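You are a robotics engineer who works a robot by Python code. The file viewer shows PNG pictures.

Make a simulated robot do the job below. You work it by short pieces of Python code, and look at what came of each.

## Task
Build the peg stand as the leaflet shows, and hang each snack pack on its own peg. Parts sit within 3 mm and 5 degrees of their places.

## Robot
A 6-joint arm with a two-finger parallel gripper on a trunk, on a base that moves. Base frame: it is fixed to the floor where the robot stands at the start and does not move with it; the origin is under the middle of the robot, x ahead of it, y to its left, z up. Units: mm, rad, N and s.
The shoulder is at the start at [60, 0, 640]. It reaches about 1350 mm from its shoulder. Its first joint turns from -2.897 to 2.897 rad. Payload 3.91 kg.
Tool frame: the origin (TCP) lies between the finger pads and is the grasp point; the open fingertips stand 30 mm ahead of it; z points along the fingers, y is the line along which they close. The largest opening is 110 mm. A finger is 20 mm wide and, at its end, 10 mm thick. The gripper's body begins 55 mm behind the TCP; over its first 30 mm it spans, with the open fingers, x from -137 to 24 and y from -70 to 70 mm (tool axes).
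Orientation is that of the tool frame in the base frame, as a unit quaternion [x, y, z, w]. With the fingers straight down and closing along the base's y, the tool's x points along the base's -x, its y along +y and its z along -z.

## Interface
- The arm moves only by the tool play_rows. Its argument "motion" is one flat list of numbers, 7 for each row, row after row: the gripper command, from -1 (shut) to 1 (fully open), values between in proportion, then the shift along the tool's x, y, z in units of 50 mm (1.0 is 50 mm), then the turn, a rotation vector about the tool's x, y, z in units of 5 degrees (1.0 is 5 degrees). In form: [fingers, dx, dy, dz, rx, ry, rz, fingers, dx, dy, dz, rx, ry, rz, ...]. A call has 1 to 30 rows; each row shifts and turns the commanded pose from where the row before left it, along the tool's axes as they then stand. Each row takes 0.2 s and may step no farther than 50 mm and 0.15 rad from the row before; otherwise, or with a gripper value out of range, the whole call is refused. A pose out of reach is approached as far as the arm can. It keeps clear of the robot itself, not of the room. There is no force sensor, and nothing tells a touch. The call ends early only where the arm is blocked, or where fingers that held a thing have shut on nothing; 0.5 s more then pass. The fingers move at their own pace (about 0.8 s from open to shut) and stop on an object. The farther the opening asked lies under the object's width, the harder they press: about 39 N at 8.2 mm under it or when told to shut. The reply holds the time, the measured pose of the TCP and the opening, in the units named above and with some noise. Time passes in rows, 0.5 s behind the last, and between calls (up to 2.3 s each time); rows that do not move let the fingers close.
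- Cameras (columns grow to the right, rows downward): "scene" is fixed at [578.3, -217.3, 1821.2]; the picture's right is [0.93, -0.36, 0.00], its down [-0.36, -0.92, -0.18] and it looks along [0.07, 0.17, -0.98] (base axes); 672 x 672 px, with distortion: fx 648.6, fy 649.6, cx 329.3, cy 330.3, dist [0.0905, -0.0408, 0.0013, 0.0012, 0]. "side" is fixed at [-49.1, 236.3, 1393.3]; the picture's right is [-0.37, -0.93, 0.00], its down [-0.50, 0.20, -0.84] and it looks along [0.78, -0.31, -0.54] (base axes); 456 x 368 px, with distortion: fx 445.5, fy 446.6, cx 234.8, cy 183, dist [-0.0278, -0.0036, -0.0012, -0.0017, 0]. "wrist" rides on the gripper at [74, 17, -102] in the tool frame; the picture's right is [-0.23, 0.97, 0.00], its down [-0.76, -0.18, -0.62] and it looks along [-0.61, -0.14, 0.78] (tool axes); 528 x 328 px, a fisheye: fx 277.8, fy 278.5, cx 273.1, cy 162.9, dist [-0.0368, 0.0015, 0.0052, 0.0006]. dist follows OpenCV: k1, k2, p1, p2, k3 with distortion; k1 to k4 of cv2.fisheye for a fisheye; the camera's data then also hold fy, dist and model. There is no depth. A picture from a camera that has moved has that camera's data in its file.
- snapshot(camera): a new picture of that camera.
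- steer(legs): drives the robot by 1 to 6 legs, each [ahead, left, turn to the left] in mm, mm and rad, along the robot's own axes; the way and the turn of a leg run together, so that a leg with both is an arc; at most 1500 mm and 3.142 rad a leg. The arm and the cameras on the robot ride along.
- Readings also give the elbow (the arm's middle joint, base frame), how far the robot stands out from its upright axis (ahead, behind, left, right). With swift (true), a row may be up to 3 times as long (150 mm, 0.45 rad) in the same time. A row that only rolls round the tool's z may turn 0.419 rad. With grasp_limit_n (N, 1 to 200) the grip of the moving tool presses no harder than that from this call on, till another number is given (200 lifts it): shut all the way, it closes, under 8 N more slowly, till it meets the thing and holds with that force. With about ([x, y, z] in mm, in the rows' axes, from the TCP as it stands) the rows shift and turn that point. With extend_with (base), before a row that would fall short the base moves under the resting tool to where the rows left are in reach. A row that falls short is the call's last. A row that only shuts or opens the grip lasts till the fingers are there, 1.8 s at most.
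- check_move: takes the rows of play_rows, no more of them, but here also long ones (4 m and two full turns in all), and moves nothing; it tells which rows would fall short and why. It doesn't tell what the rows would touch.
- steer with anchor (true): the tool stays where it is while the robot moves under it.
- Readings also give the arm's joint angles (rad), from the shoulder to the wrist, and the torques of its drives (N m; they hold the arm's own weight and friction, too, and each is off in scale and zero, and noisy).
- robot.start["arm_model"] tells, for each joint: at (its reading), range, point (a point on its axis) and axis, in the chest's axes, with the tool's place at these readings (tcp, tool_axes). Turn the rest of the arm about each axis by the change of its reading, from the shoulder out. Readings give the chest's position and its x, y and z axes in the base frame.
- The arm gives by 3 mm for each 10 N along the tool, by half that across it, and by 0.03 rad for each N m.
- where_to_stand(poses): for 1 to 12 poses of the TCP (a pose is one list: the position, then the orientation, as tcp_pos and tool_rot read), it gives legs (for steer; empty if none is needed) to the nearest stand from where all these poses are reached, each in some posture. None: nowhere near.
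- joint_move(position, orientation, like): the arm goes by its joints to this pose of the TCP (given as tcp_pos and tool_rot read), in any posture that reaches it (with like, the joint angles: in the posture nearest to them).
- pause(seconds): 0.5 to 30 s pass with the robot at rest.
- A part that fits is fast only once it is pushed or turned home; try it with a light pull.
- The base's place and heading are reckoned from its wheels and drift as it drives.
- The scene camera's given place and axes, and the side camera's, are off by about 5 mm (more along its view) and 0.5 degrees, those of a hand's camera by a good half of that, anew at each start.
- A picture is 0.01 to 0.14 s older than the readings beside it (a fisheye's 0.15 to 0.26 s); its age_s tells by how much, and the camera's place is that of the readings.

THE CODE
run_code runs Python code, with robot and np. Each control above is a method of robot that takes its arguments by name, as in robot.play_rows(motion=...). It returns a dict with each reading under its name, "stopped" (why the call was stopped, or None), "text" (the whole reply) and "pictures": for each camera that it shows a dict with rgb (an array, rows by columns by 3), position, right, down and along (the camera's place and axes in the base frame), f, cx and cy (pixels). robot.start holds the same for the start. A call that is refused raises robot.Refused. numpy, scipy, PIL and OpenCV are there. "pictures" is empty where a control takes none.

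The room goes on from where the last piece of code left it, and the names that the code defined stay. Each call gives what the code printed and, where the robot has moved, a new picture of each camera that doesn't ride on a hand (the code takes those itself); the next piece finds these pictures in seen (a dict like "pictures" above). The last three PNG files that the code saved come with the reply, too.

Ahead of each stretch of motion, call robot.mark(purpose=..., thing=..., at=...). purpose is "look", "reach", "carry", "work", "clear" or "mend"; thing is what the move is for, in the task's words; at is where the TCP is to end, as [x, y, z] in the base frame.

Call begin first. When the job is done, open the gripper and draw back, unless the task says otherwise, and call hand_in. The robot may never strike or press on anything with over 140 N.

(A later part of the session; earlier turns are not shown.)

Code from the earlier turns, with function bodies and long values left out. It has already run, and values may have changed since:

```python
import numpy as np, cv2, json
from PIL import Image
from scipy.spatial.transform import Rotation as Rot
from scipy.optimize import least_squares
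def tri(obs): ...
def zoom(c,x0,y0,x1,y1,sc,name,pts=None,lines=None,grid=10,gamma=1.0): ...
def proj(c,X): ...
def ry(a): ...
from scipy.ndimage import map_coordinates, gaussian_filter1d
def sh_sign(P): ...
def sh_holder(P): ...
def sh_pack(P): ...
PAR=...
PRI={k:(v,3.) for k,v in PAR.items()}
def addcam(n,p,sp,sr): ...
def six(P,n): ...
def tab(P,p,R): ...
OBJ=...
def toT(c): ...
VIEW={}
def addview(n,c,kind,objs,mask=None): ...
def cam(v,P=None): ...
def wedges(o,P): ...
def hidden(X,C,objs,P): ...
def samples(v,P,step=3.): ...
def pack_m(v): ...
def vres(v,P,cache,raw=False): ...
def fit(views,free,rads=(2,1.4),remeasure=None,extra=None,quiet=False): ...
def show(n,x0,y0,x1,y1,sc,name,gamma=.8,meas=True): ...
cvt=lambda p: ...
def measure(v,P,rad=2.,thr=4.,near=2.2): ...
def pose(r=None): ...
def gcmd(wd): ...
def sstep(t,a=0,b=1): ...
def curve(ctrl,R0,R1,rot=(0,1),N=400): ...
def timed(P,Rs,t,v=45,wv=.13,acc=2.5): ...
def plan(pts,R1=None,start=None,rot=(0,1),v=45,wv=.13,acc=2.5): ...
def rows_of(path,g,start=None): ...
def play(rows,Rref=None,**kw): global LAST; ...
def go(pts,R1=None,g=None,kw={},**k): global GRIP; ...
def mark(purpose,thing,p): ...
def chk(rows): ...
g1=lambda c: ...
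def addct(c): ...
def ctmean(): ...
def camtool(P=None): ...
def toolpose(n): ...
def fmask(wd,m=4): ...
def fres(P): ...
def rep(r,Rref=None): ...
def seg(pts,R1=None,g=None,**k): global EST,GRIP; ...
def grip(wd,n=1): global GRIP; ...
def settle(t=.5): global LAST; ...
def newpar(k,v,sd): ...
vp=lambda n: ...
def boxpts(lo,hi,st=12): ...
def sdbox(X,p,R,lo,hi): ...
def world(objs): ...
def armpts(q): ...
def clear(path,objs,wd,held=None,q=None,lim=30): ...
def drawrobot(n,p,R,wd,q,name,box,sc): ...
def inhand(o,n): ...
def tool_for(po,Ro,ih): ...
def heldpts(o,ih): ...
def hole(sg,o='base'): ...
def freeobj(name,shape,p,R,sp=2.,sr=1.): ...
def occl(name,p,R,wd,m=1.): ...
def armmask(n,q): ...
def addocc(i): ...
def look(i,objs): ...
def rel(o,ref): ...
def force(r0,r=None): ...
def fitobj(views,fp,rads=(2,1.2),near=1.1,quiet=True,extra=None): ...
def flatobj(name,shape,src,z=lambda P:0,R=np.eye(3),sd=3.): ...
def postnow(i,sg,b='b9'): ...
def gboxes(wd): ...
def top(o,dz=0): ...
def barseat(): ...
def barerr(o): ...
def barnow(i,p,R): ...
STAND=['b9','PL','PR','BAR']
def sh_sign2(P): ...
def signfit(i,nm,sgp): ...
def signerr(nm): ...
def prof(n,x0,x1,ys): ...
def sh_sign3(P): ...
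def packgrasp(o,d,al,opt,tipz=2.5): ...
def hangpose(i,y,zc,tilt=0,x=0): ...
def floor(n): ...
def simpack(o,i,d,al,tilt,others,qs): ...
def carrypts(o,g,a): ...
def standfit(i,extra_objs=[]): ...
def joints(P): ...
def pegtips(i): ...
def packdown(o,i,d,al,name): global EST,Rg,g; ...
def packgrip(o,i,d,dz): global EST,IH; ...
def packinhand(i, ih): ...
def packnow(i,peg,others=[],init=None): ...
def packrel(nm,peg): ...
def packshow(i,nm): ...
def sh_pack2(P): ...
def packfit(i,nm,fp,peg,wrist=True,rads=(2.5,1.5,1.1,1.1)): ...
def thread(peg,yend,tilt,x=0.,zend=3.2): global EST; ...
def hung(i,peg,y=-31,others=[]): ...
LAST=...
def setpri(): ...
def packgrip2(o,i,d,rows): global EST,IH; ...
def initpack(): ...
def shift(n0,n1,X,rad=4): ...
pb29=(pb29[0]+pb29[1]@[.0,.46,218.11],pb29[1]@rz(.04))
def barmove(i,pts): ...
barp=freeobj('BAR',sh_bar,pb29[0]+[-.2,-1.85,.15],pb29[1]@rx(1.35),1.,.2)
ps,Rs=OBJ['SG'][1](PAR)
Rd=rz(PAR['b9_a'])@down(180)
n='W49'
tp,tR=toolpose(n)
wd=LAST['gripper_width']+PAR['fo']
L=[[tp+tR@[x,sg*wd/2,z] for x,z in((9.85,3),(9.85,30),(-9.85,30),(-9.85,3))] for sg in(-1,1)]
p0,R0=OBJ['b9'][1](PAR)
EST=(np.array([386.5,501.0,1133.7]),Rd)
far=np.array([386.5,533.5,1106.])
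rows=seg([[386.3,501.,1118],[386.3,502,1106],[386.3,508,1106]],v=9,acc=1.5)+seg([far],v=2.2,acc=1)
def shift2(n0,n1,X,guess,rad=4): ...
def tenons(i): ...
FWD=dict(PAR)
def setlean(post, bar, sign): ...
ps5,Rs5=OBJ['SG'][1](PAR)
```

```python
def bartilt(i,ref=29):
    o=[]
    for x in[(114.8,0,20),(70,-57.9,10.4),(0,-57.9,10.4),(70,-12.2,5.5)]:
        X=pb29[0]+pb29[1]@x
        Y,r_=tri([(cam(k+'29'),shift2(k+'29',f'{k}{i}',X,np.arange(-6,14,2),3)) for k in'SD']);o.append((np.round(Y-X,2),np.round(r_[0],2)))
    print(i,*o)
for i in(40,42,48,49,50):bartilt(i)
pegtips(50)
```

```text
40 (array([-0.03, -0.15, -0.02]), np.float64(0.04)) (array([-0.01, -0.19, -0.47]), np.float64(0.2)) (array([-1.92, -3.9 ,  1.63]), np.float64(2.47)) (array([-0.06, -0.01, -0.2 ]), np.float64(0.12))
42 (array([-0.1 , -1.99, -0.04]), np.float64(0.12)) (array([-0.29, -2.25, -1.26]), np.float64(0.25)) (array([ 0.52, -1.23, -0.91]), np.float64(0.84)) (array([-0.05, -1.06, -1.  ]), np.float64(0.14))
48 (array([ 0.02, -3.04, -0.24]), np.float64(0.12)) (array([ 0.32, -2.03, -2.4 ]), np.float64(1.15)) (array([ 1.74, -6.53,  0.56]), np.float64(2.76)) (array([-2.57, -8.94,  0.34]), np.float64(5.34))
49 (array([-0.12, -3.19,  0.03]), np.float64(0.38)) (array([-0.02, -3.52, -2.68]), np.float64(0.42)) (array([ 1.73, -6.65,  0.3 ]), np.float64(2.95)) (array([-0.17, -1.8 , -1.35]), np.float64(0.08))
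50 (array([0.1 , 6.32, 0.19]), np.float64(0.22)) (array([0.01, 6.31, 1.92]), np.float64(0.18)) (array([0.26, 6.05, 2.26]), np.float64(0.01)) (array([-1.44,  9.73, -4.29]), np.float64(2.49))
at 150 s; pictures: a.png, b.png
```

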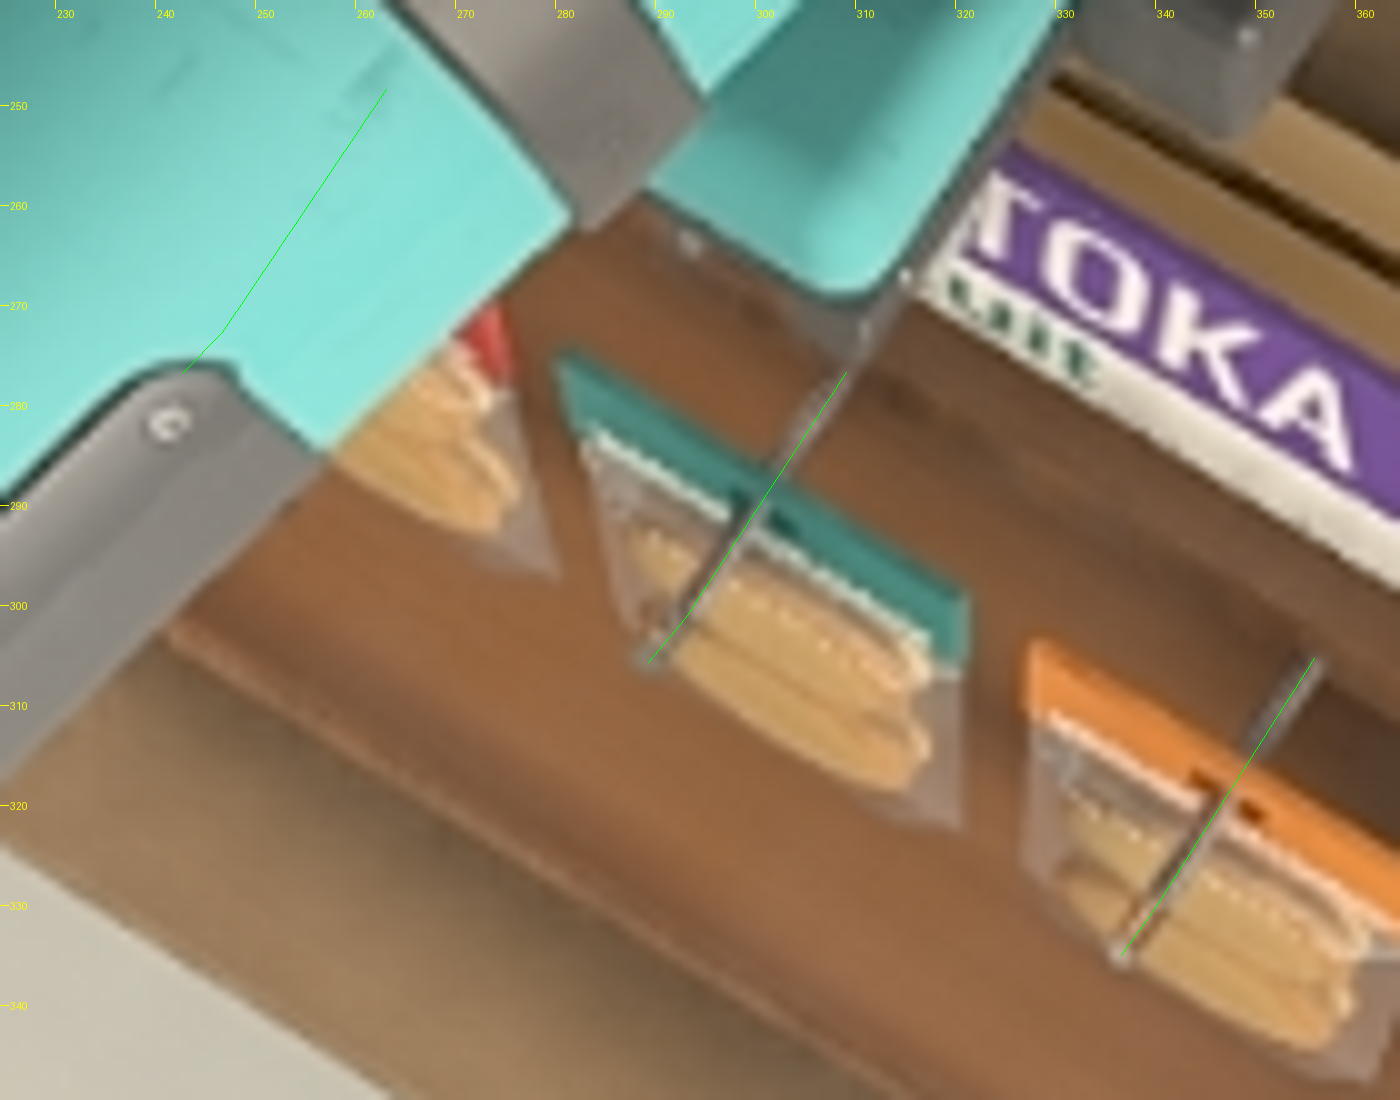

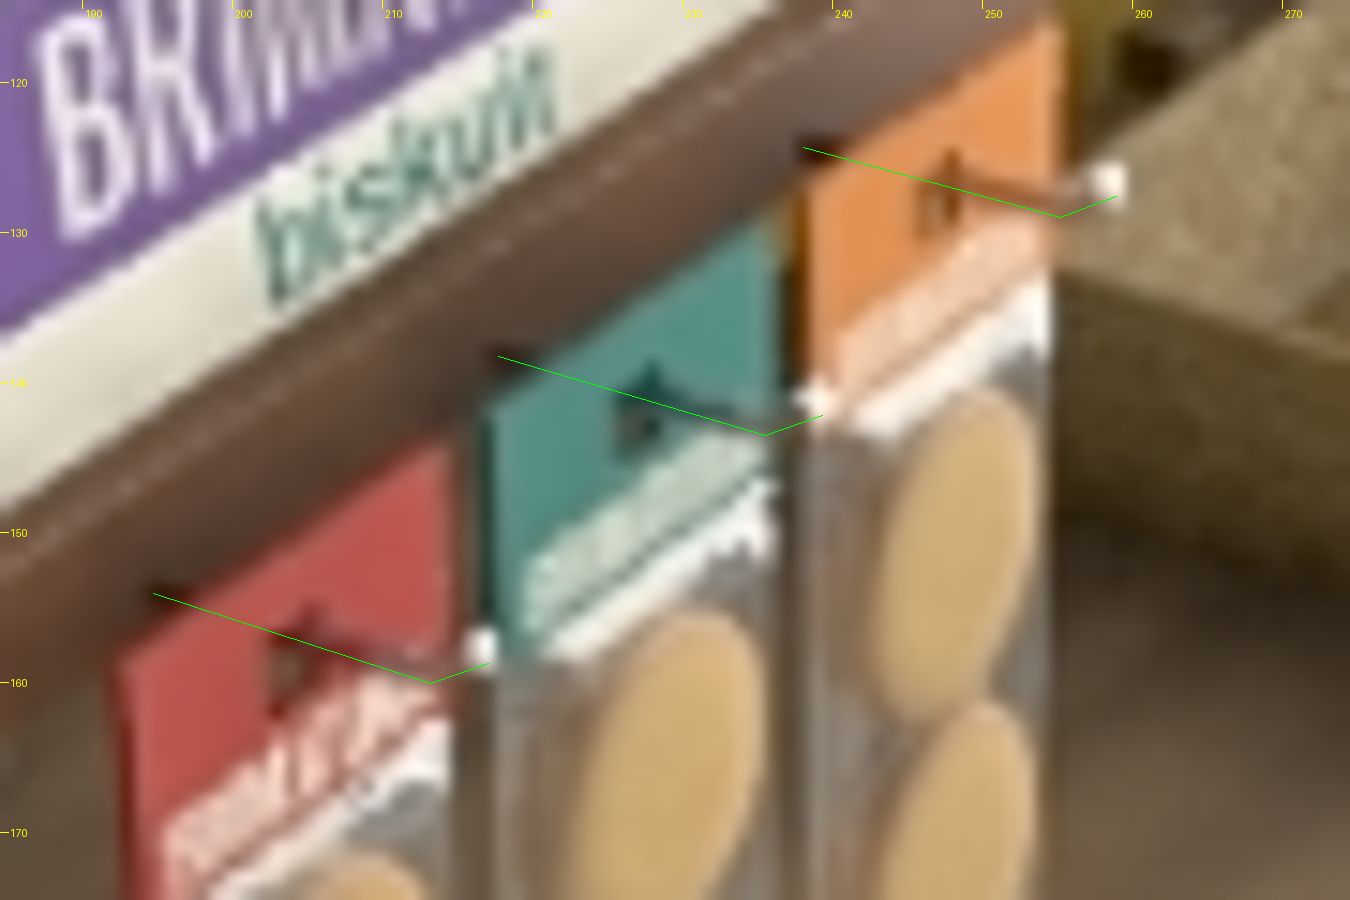

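```python
mid=np.array([386.3,508.,1106.])
mark('mend','sign and frame of the peg stand',mid)
rows=seg([far+[0,3.9,0]],v=1.5,acc=1)+grip(24)+seg([mid],v=2.0,acc=2)
print(len(rows));play(rows);settle(1.)
look(51,STAND+['SG','ho','K36','K41','K47'])
tenons(51);bartilt(51)
setlean(0,1.,-2.)
show('S51',270,220,420,390,7,'a.png');show('D51',150,60,280,285,6,'b.png');show('W51',170,0,400,230,5,'c.png')
```

```text
22
t 154.5 p [ 383.13  506.28 1106.1 ] p-est [-3.17 -1.72  0.1 ] dR [-0.26 -0.26 -0.17] w 23.3 stop None 
  q [-0.398, 0.218, 0.0, 1.243, -0.007, 1.679, 1.339] tau [0.61, -35.44, 0.72, -19.72, -0.18, 0.05, 0.1]
t 155.5 p [ 383.19  506.36 1106.2 ] p-est [-3.11 -1.64  0.2 ] dR [-0.26 -0.26 -0.17] w 23.3 stop None 
  q [-0.398, 0.218, 0.0, 1.243, -0.007, 1.679, 1.339] tau [0.26, -35.08, 0.74, -20.42, -0.21, 0.15, 0.09]
(-114.8, 0, 20) D dv [-0.01] [-0.01  0.03]
(114.8, 0, 20) S dv [-0.58] [0.02 0.01]
51 (array([-0.08, -0.66, -0.14]), np.float64(0.16)) (array([-0.29, -0.72, -1.66]), np.float64(0.16)) (array([-0.07, -0.73, -1.2 ]), np.float64(0.34)) (array([-0.49,  0.5 , -0.86]), np.float64(0.05))
at 156 s; pictures: scene, side, a.png, b.png, c.png
```

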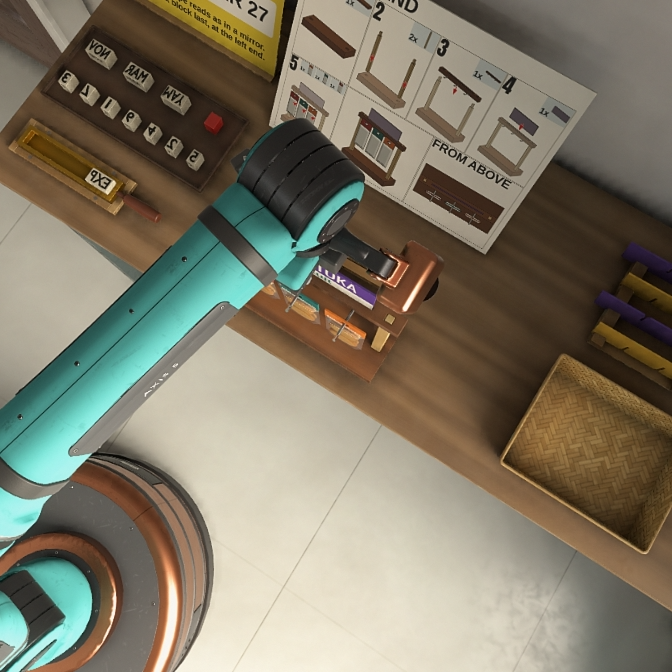

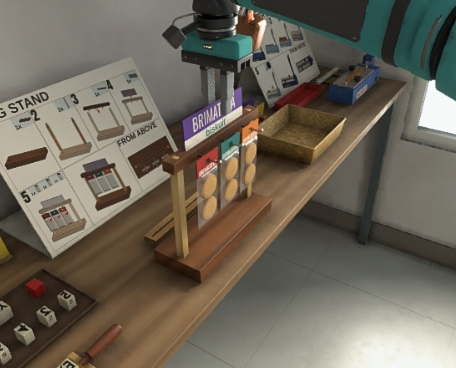

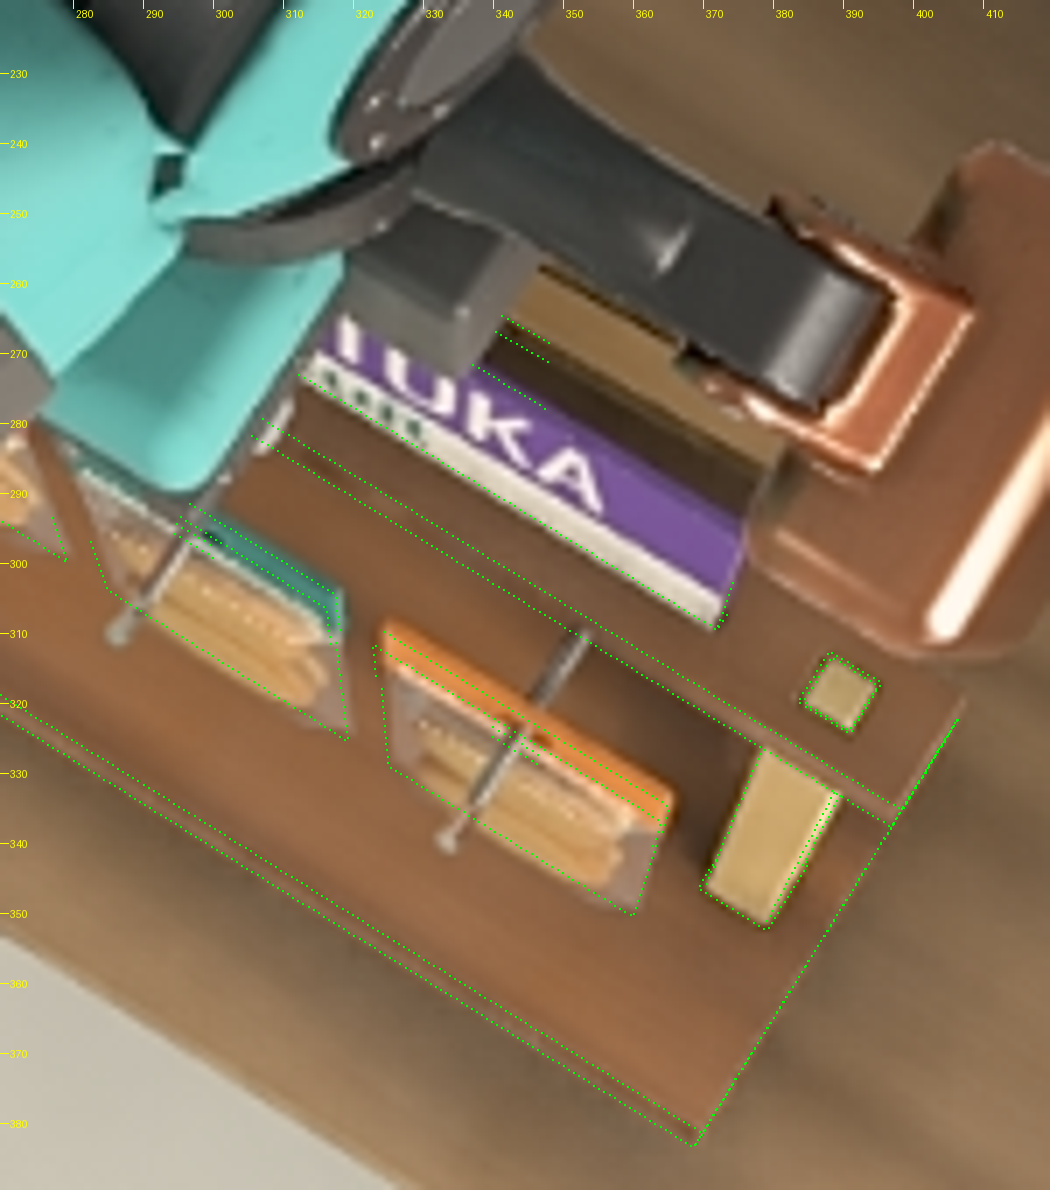

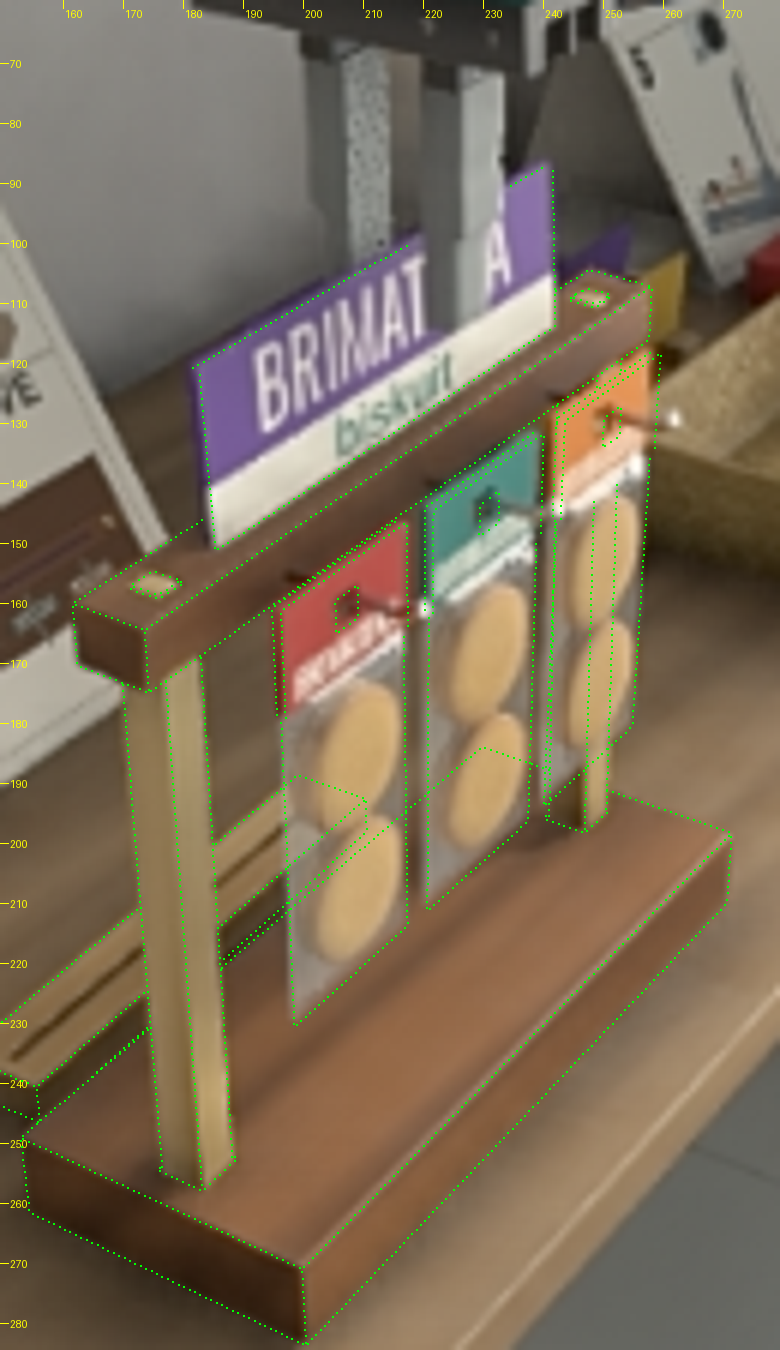

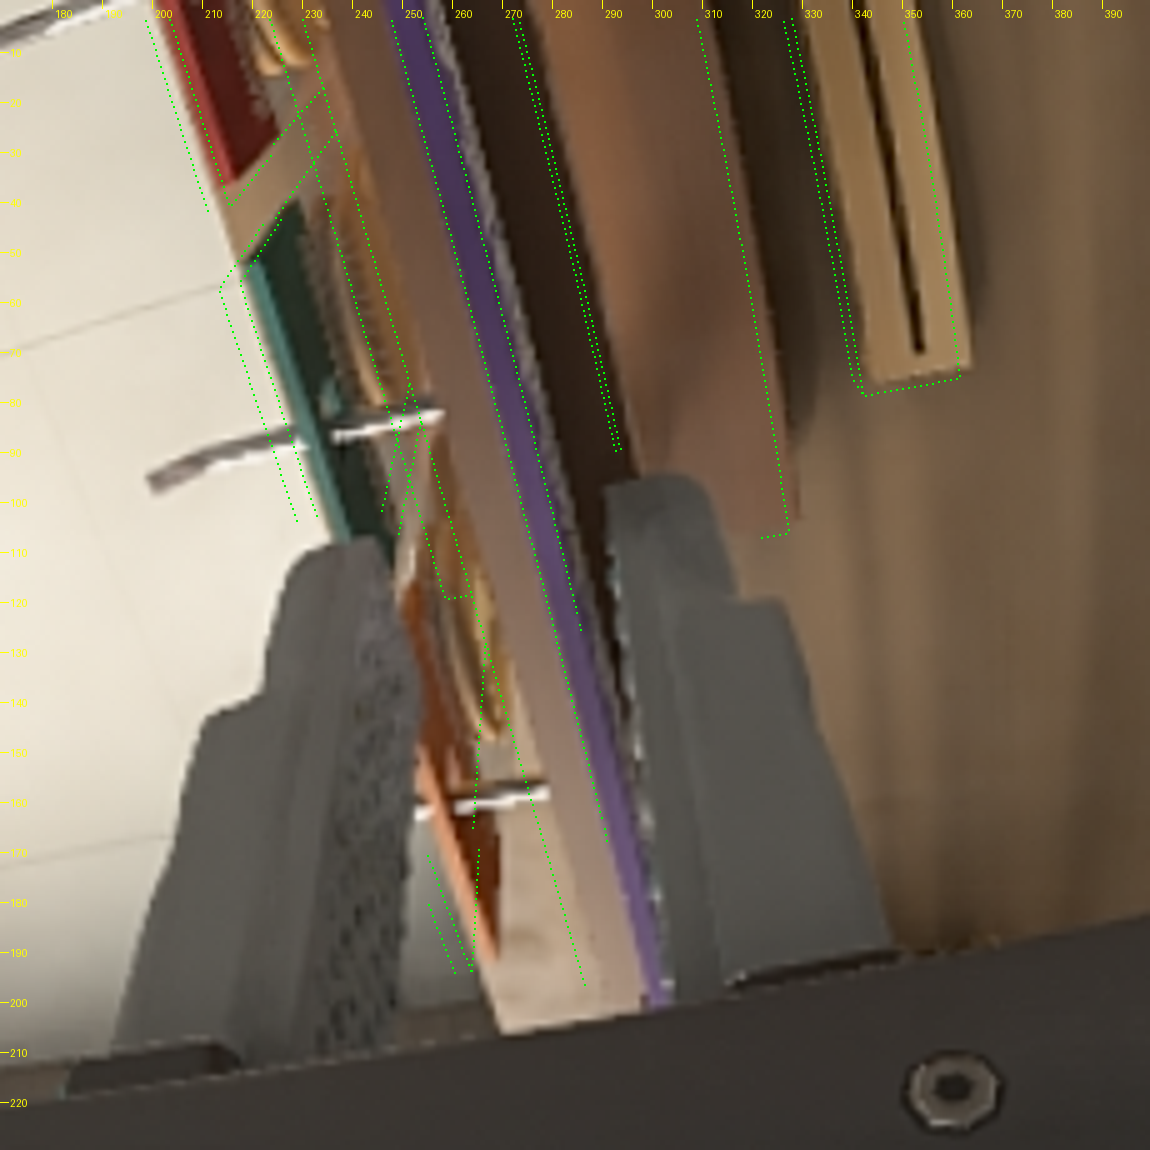

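```python
setlean(0,1.3,-3.2);PRI['BAR.3']=(PAR['BAR.3'],.1)
standfit(51,['K36','K41','K47']);standfit(51,['K36','K41','K47']);signerr('SG')
ps5,Rs5=OBJ['SG'][1](PAR);print('sign top',ps5,'back finger face',EST[0][1]+12.2)
show('S51',270,220,420,390,7,'a.png');show('D51',150,60,280,285,6,'b.png')
```

```text
base [np.float64(384.2), np.float64(511.68), np.float64(-0.44)]
PL [-114.72    0.07    8.79] [-0.13  0.02  0.22]
PR [115.06  -0.18   9.02] [-0.04  0.1  -0.55]
BAR [  0.29   0.2  218.1 ] [ 1.41 -0.02 -0.12]
SG [  0.2    2.63 290.99] [-2.6  -0.07 -0.08]
base [np.float64(384.21), np.float64(511.68), np.float64(-0.44)]
PL [-114.73    0.07    8.88] [-0.09 -0.02  0.21]
PR [115.11  -0.19   8.98] [-0.07  0.08 -0.51]
BAR [  0.14   0.21 218.1 ] [ 1.41  0.02 -0.03]
SG [  0.19   2.63 290.98] [-2.6  -0.07 -0.08]
[array([ 0.11, -0.12, -9.32]), array([ 0.11, -0.25, -9.03])] [-4.01 -0.09 -0.04] 62.8 180.4299210311314
sign top [ 386.38  513.31 1091.58] back finger face 520.2
at 156 s; pictures: a.png, b.png
```

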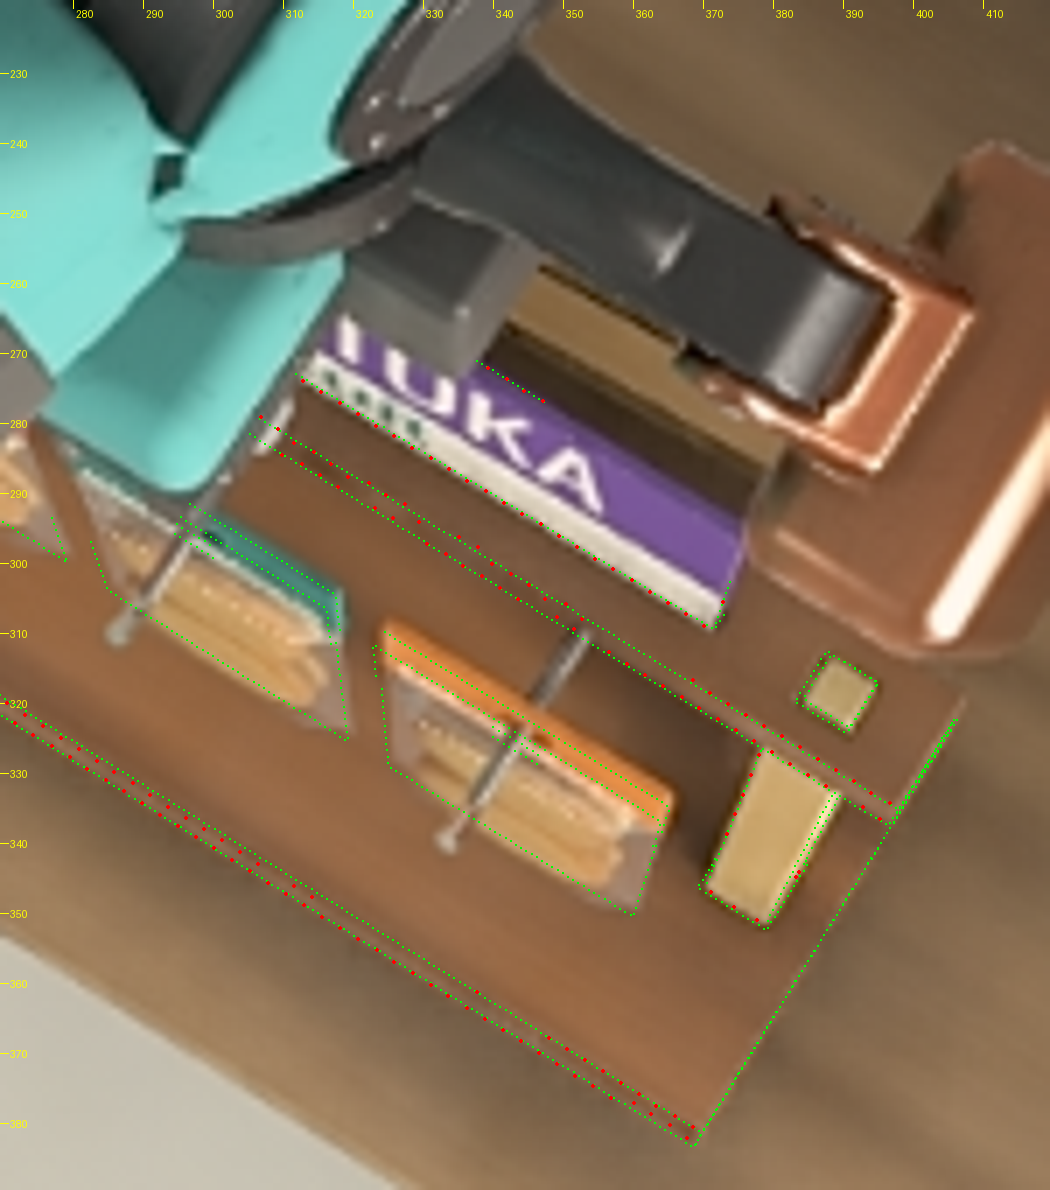

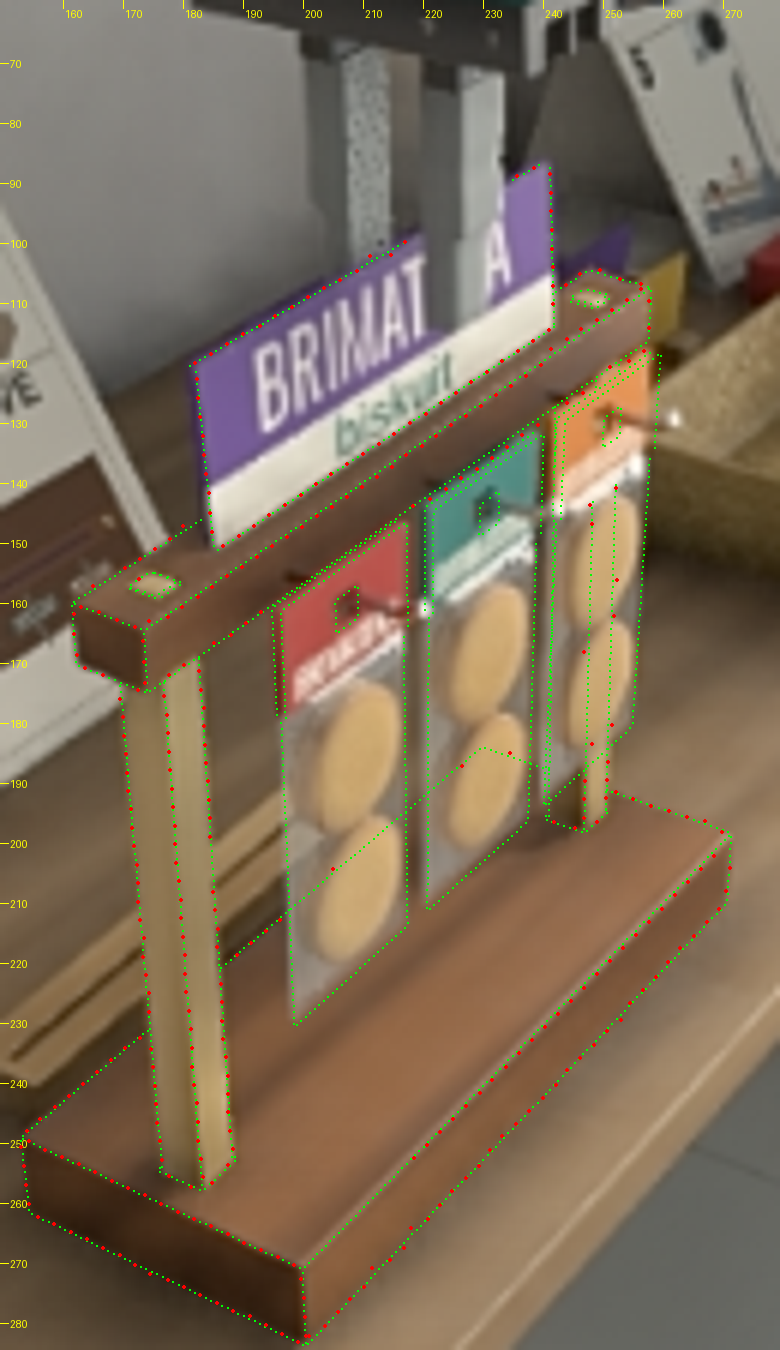

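```python
pn=np.array([386.3,499.2,1106.])
mark('mend','sign of the peg stand',pn)
play(seg([pn],v=1.6,acc=1.5));settle(.8)
look(52,STAND+['SG','ho','K36','K41','K47'])
tenons(52);bartilt(52)
setlean(0,1.4,1.4);PRI['BAR.3']=(PAR['BAR.3'],.1)
standfit(52,['K36','K41','K47']);standfit(52,['K36','K41','K47']);signerr('SG')
ps5,Rs5=OBJ['SG'][1](PAR);print('sign top',ps5,'back finger face',EST[0][1]+12.2)
show('S52',270,220,420,390,7,'a.png');show('D52',150,60,280,285,6,'b.png');zoom(VIEW['W52']['c'],170,0,400,230,5,'c.png',gamma=.8)
```

```text
t 157.2 p [ 384.    496.62 1105.3 ] p-est [-2.3  -2.58 -0.7 ] dR [-0.26 -0.26 -0.17] w 23.3 stop None 
  q [-0.396, 0.202, 0.0, 1.265, -0.007, 1.672, 1.335] tau [1.14, -33.89, 0.94, -19.77, -0.17, 0.03, 0.1]
t 158.0 p [ 382.52  496.98 1106.6 ] p-est [-3.78 -2.22  0.6 ] dR [-0.26 -0.26 -0.17] w 23.3 stop None 
  q [-0.396, 0.202, 0.0, 1.264, -0.007, 1.674, 1.337] tau [0.69, -34.35, 0.51, -20.03, -0.21, 0.05, 0.15]
(-114.8, 0, 20) D dv [-0.52] [-0.    0.01]
(114.8, 0, 20) S dv [-2.28] [-0.12 -0.08]
52 (array([-0.35, -2.03,  0.08]), np.float64(0.83)) (array([-0.29, -0.87, -1.61]), np.float64(0.09)) (array([-0.11, -0.92, -1.61]), np.float64(0.26)) (array([-0.39,  0.24, -1.31]), np.float64(0.16))
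base [np.float64(384.19), np.float64(511.66), np.float64(-0.44)]
PL [-114.74    0.09    8.91] [ 0.03 -0.06  0.14]
PR [115.02  -0.25   9.01] [-0.08  0.06 -0.29]
BAR [  0.01   0.01 218.22] [1.48 0.06 0.09]
SG [  0.08  -3.84 290.85] [ 3.31  0.06 -0.08]
base [np.float64(384.19), np.float64(511.66), np.float64(-0.44)]
PL [-114.74    0.09    8.97] [ 0.04 -0.08  0.15]
PR [115.03  -0.23   9.04] [-0.04  0.06 -0.4 ]
BAR [ -0.09  -0.1  218.3 ] [1.5  0.05 0.06]
SG [  0.    -3.87 290.88] [ 3.27  0.07 -0.07]
[array([ 0.01,  0.27, -9.43]), array([ 0.01, -0.14, -9.47])] [ 1.77  0.01 -0.13] 62.8 180.4299210311314
sign top [ 386.13  506.8  1091.45] back finger face 511.4
at 158 s; pictures: scene, side, a.png, b.png, c.png
```

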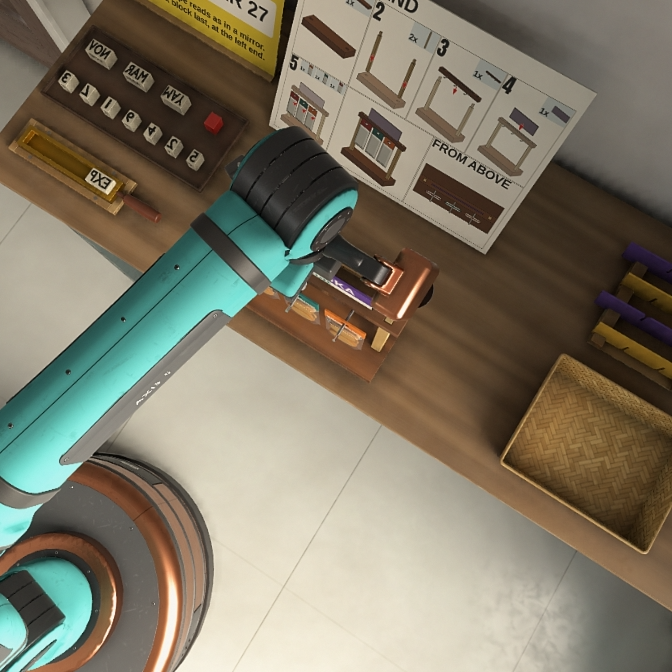

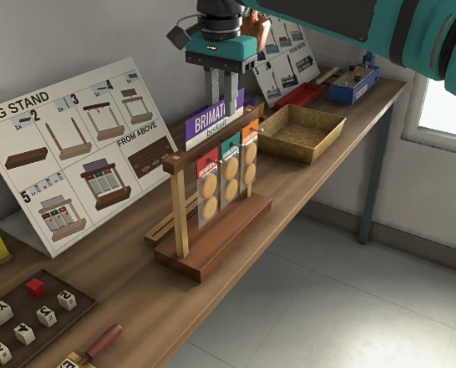

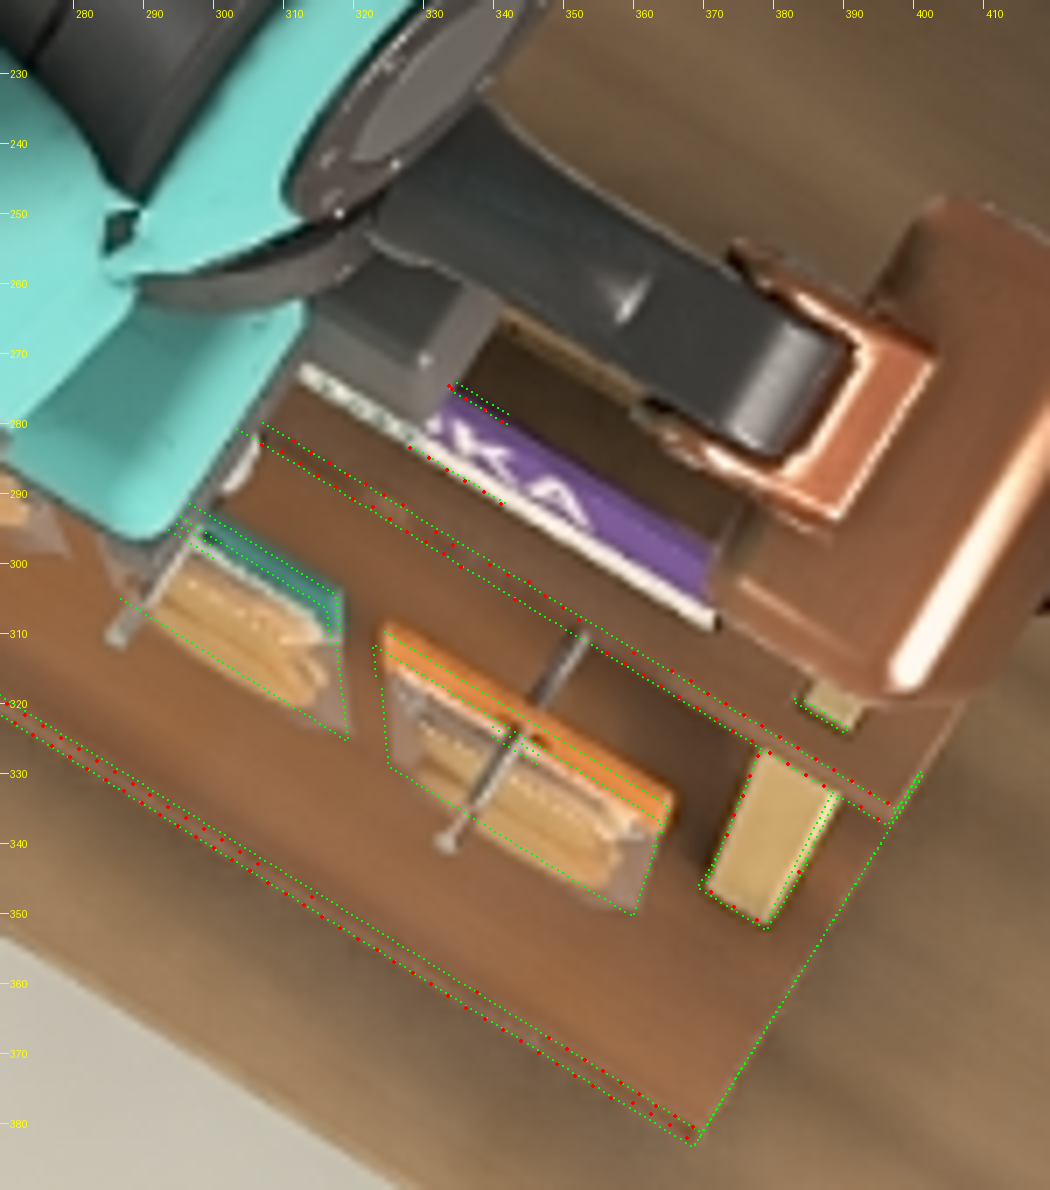

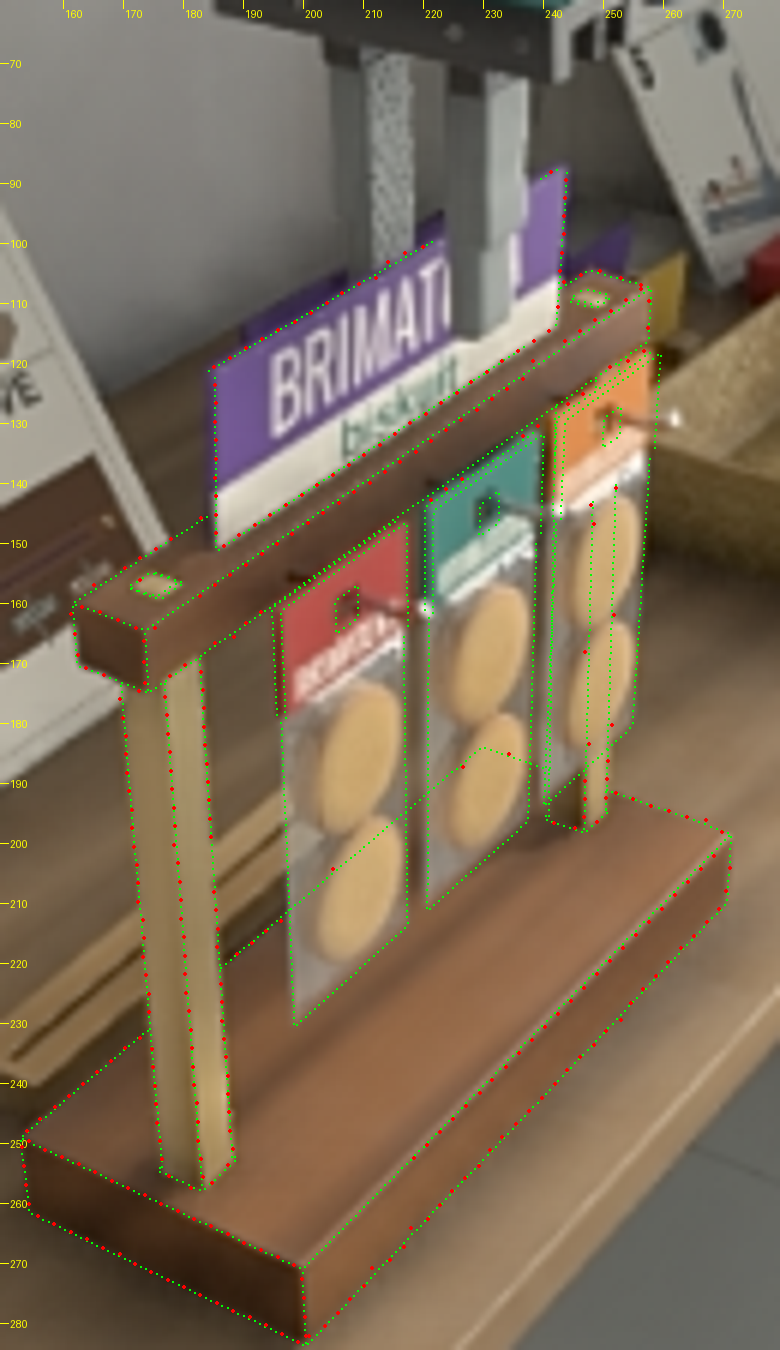

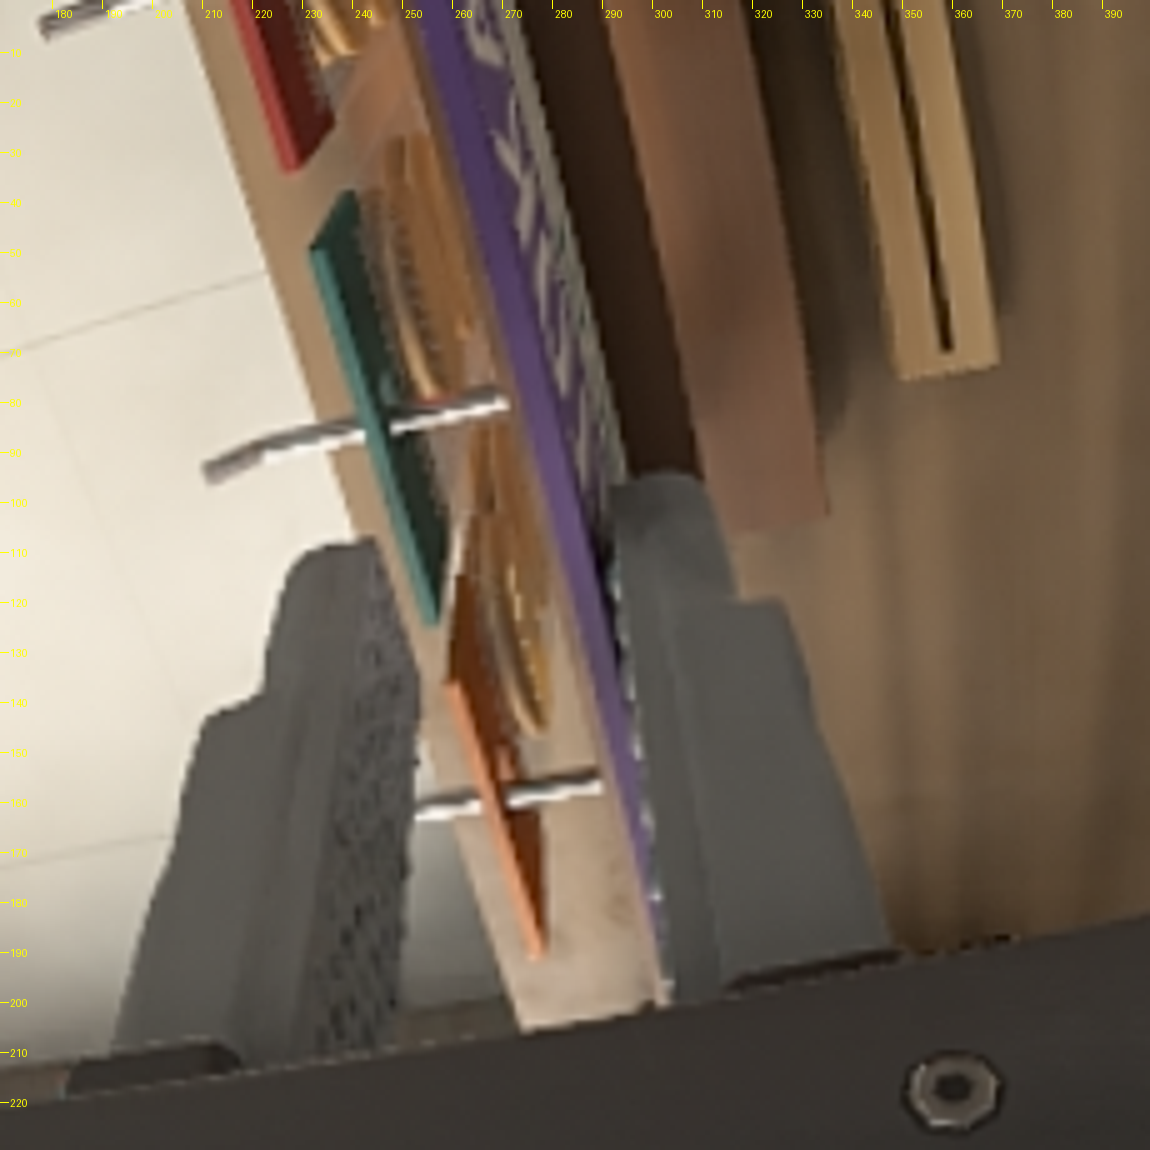

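```python
ct=camtool()
def topedge(n,ztool):
    im=np.asarray(VIEW[n]['c']['rgb'],float);out=[]
    ys=np.arange(-16,16,.1)
    tiles=[]
    for x in np.arange(40,-30,-.25):
        X=np.c_[np.full_like(ys,x),ys,np.full_like(ys,ztool)];uv=proj(ct,X)
        tiles.append(np.stack([map_coordinates(im[...,k],[uv[:,1],uv[:,0]],order=1) for k in range(3)],-1))
    A=np.clip(255*(np.array(tiles)/255)**.7,0,255).astype(np.uint8);A=cv2.resize(A,None,fx=1.5,fy=2)
    for y in range(-16,16,2):A[:10 if y else 30,int((y+16)*15)]=(0,255,0)
    for y in(-12.25,12.25):A[::4,int((y+16)*15)]=(255,255,0)
    return A
Image.fromarray(np.hstack([topedge('W50',16),topedge('W51',14.8),topedge('W52',15)])).save('a.png')
```

```text
at 158 s; pictures: a.png
```

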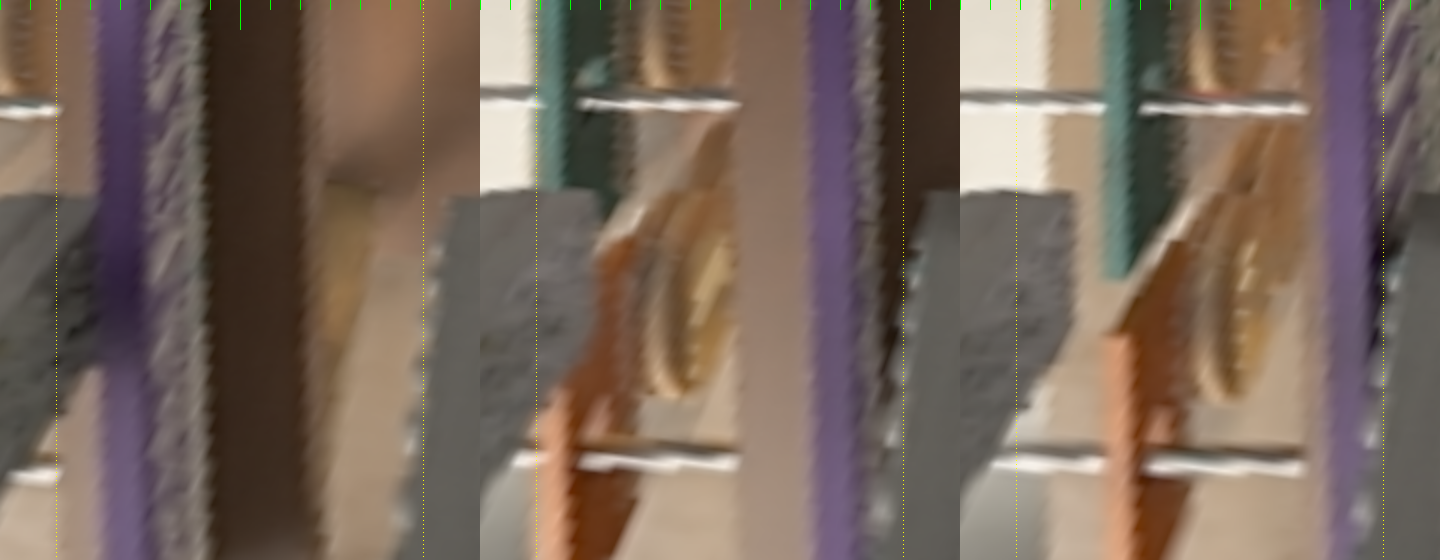

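```python
pc=np.array([386.3,508.,1106.])
mark('clear','sign of the peg stand',pc)
play(seg([pc],v=2.5,acc=1.5));settle(6)
look(53,STAND+['SG','ho','K36','K41','K47'])
tenons(53);bartilt(53)
standfit(53,['K36','K41','K47']);standfit(53,['K36','K41','K47']);signerr('SG')
ps5,Rs5=OBJ['SG'][1](PAR);print('sign top',ps5)
Image.fromarray(np.hstack([topedge('W50',16),topedge('W51',14.8),topedge('W53',15)])).save('a.png');show('D53',150,60,280,285,6,'b.png')
```

```text
t 159.5 p [ 383.49  505.76 1105.7 ] p-est [-2.81 -2.24 -0.3 ] dR [-0.26 -0.26 -0.17] w 23.3 stop None 
  q [-0.398, 0.218, 0.0, 1.243, -0.007, 1.679, 1.339] tau [0.46, -35.52, 0.53, -20.61, -0.22, 0.06, 0.09]
t 165.5 p [ 383.49  505.76 1105.8 ] p-est [-2.81 -2.24 -0.2 ] dR [-0.26 -0.26 -0.17] w 23.3 stop None 
  q [-0.398, 0.218, 0.0, 1.243, -0.007, 1.679, 1.339] tau [0.79, -35.35, 1.12, -20.0, -0.25, -0.03, 0.1]
(-114.8, 0, 20) D dv [-0.47] [-0.01  0.02]
(114.8, 0, 20) S dv [-0.96] [0.01 0.01]
53 (array([-0.13, -1.04, -0.04]), np.float64(0.03)) (array([-0.34, -1.02, -1.68]), np.float64(0.01)) (array([-0.12, -1.09, -1.62]), np.float64(0.28)) (array([-0.36,  0.36, -1.28]), np.float64(0.01))
base [np.float64(384.19), np.float64(511.67), np.float64(-0.44)]
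PL [-114.75    0.11    8.86] [-0.01  0.03  0.34]
PR [114.95  -0.21   8.99] [-0.02  0.14 -0.65]
BAR [  0.34  -0.08 218.06] [ 1.52  0.01 -0.02]
SG [  0.84  -3.75 290.3 ] [ 3.65  0.16 -0.18]
base [np.float64(384.2), np.float64(511.67), np.float64(-0.44)]
PL [-114.75    0.11    8.83] [-0.02  0.04  0.34]
PR [115.05  -0.17   8.96] [ 0.01  0.11 -0.44]
BAR [  0.36  -0.06 218.02] [ 1.52  0.02 -0.03]
SG [  0.85  -3.74 290.29] [ 3.66  0.17 -0.19]
[array([ 0.32,  0.82, -9.52]), array([ 0.32,  0.33, -9.97])] [ 2.14  0.14 -0.16] 62.8 180.4299210311314
sign top [ 386.99  506.93 1090.86]
at 165 s; pictures: scene, side, a.png, b.png
```

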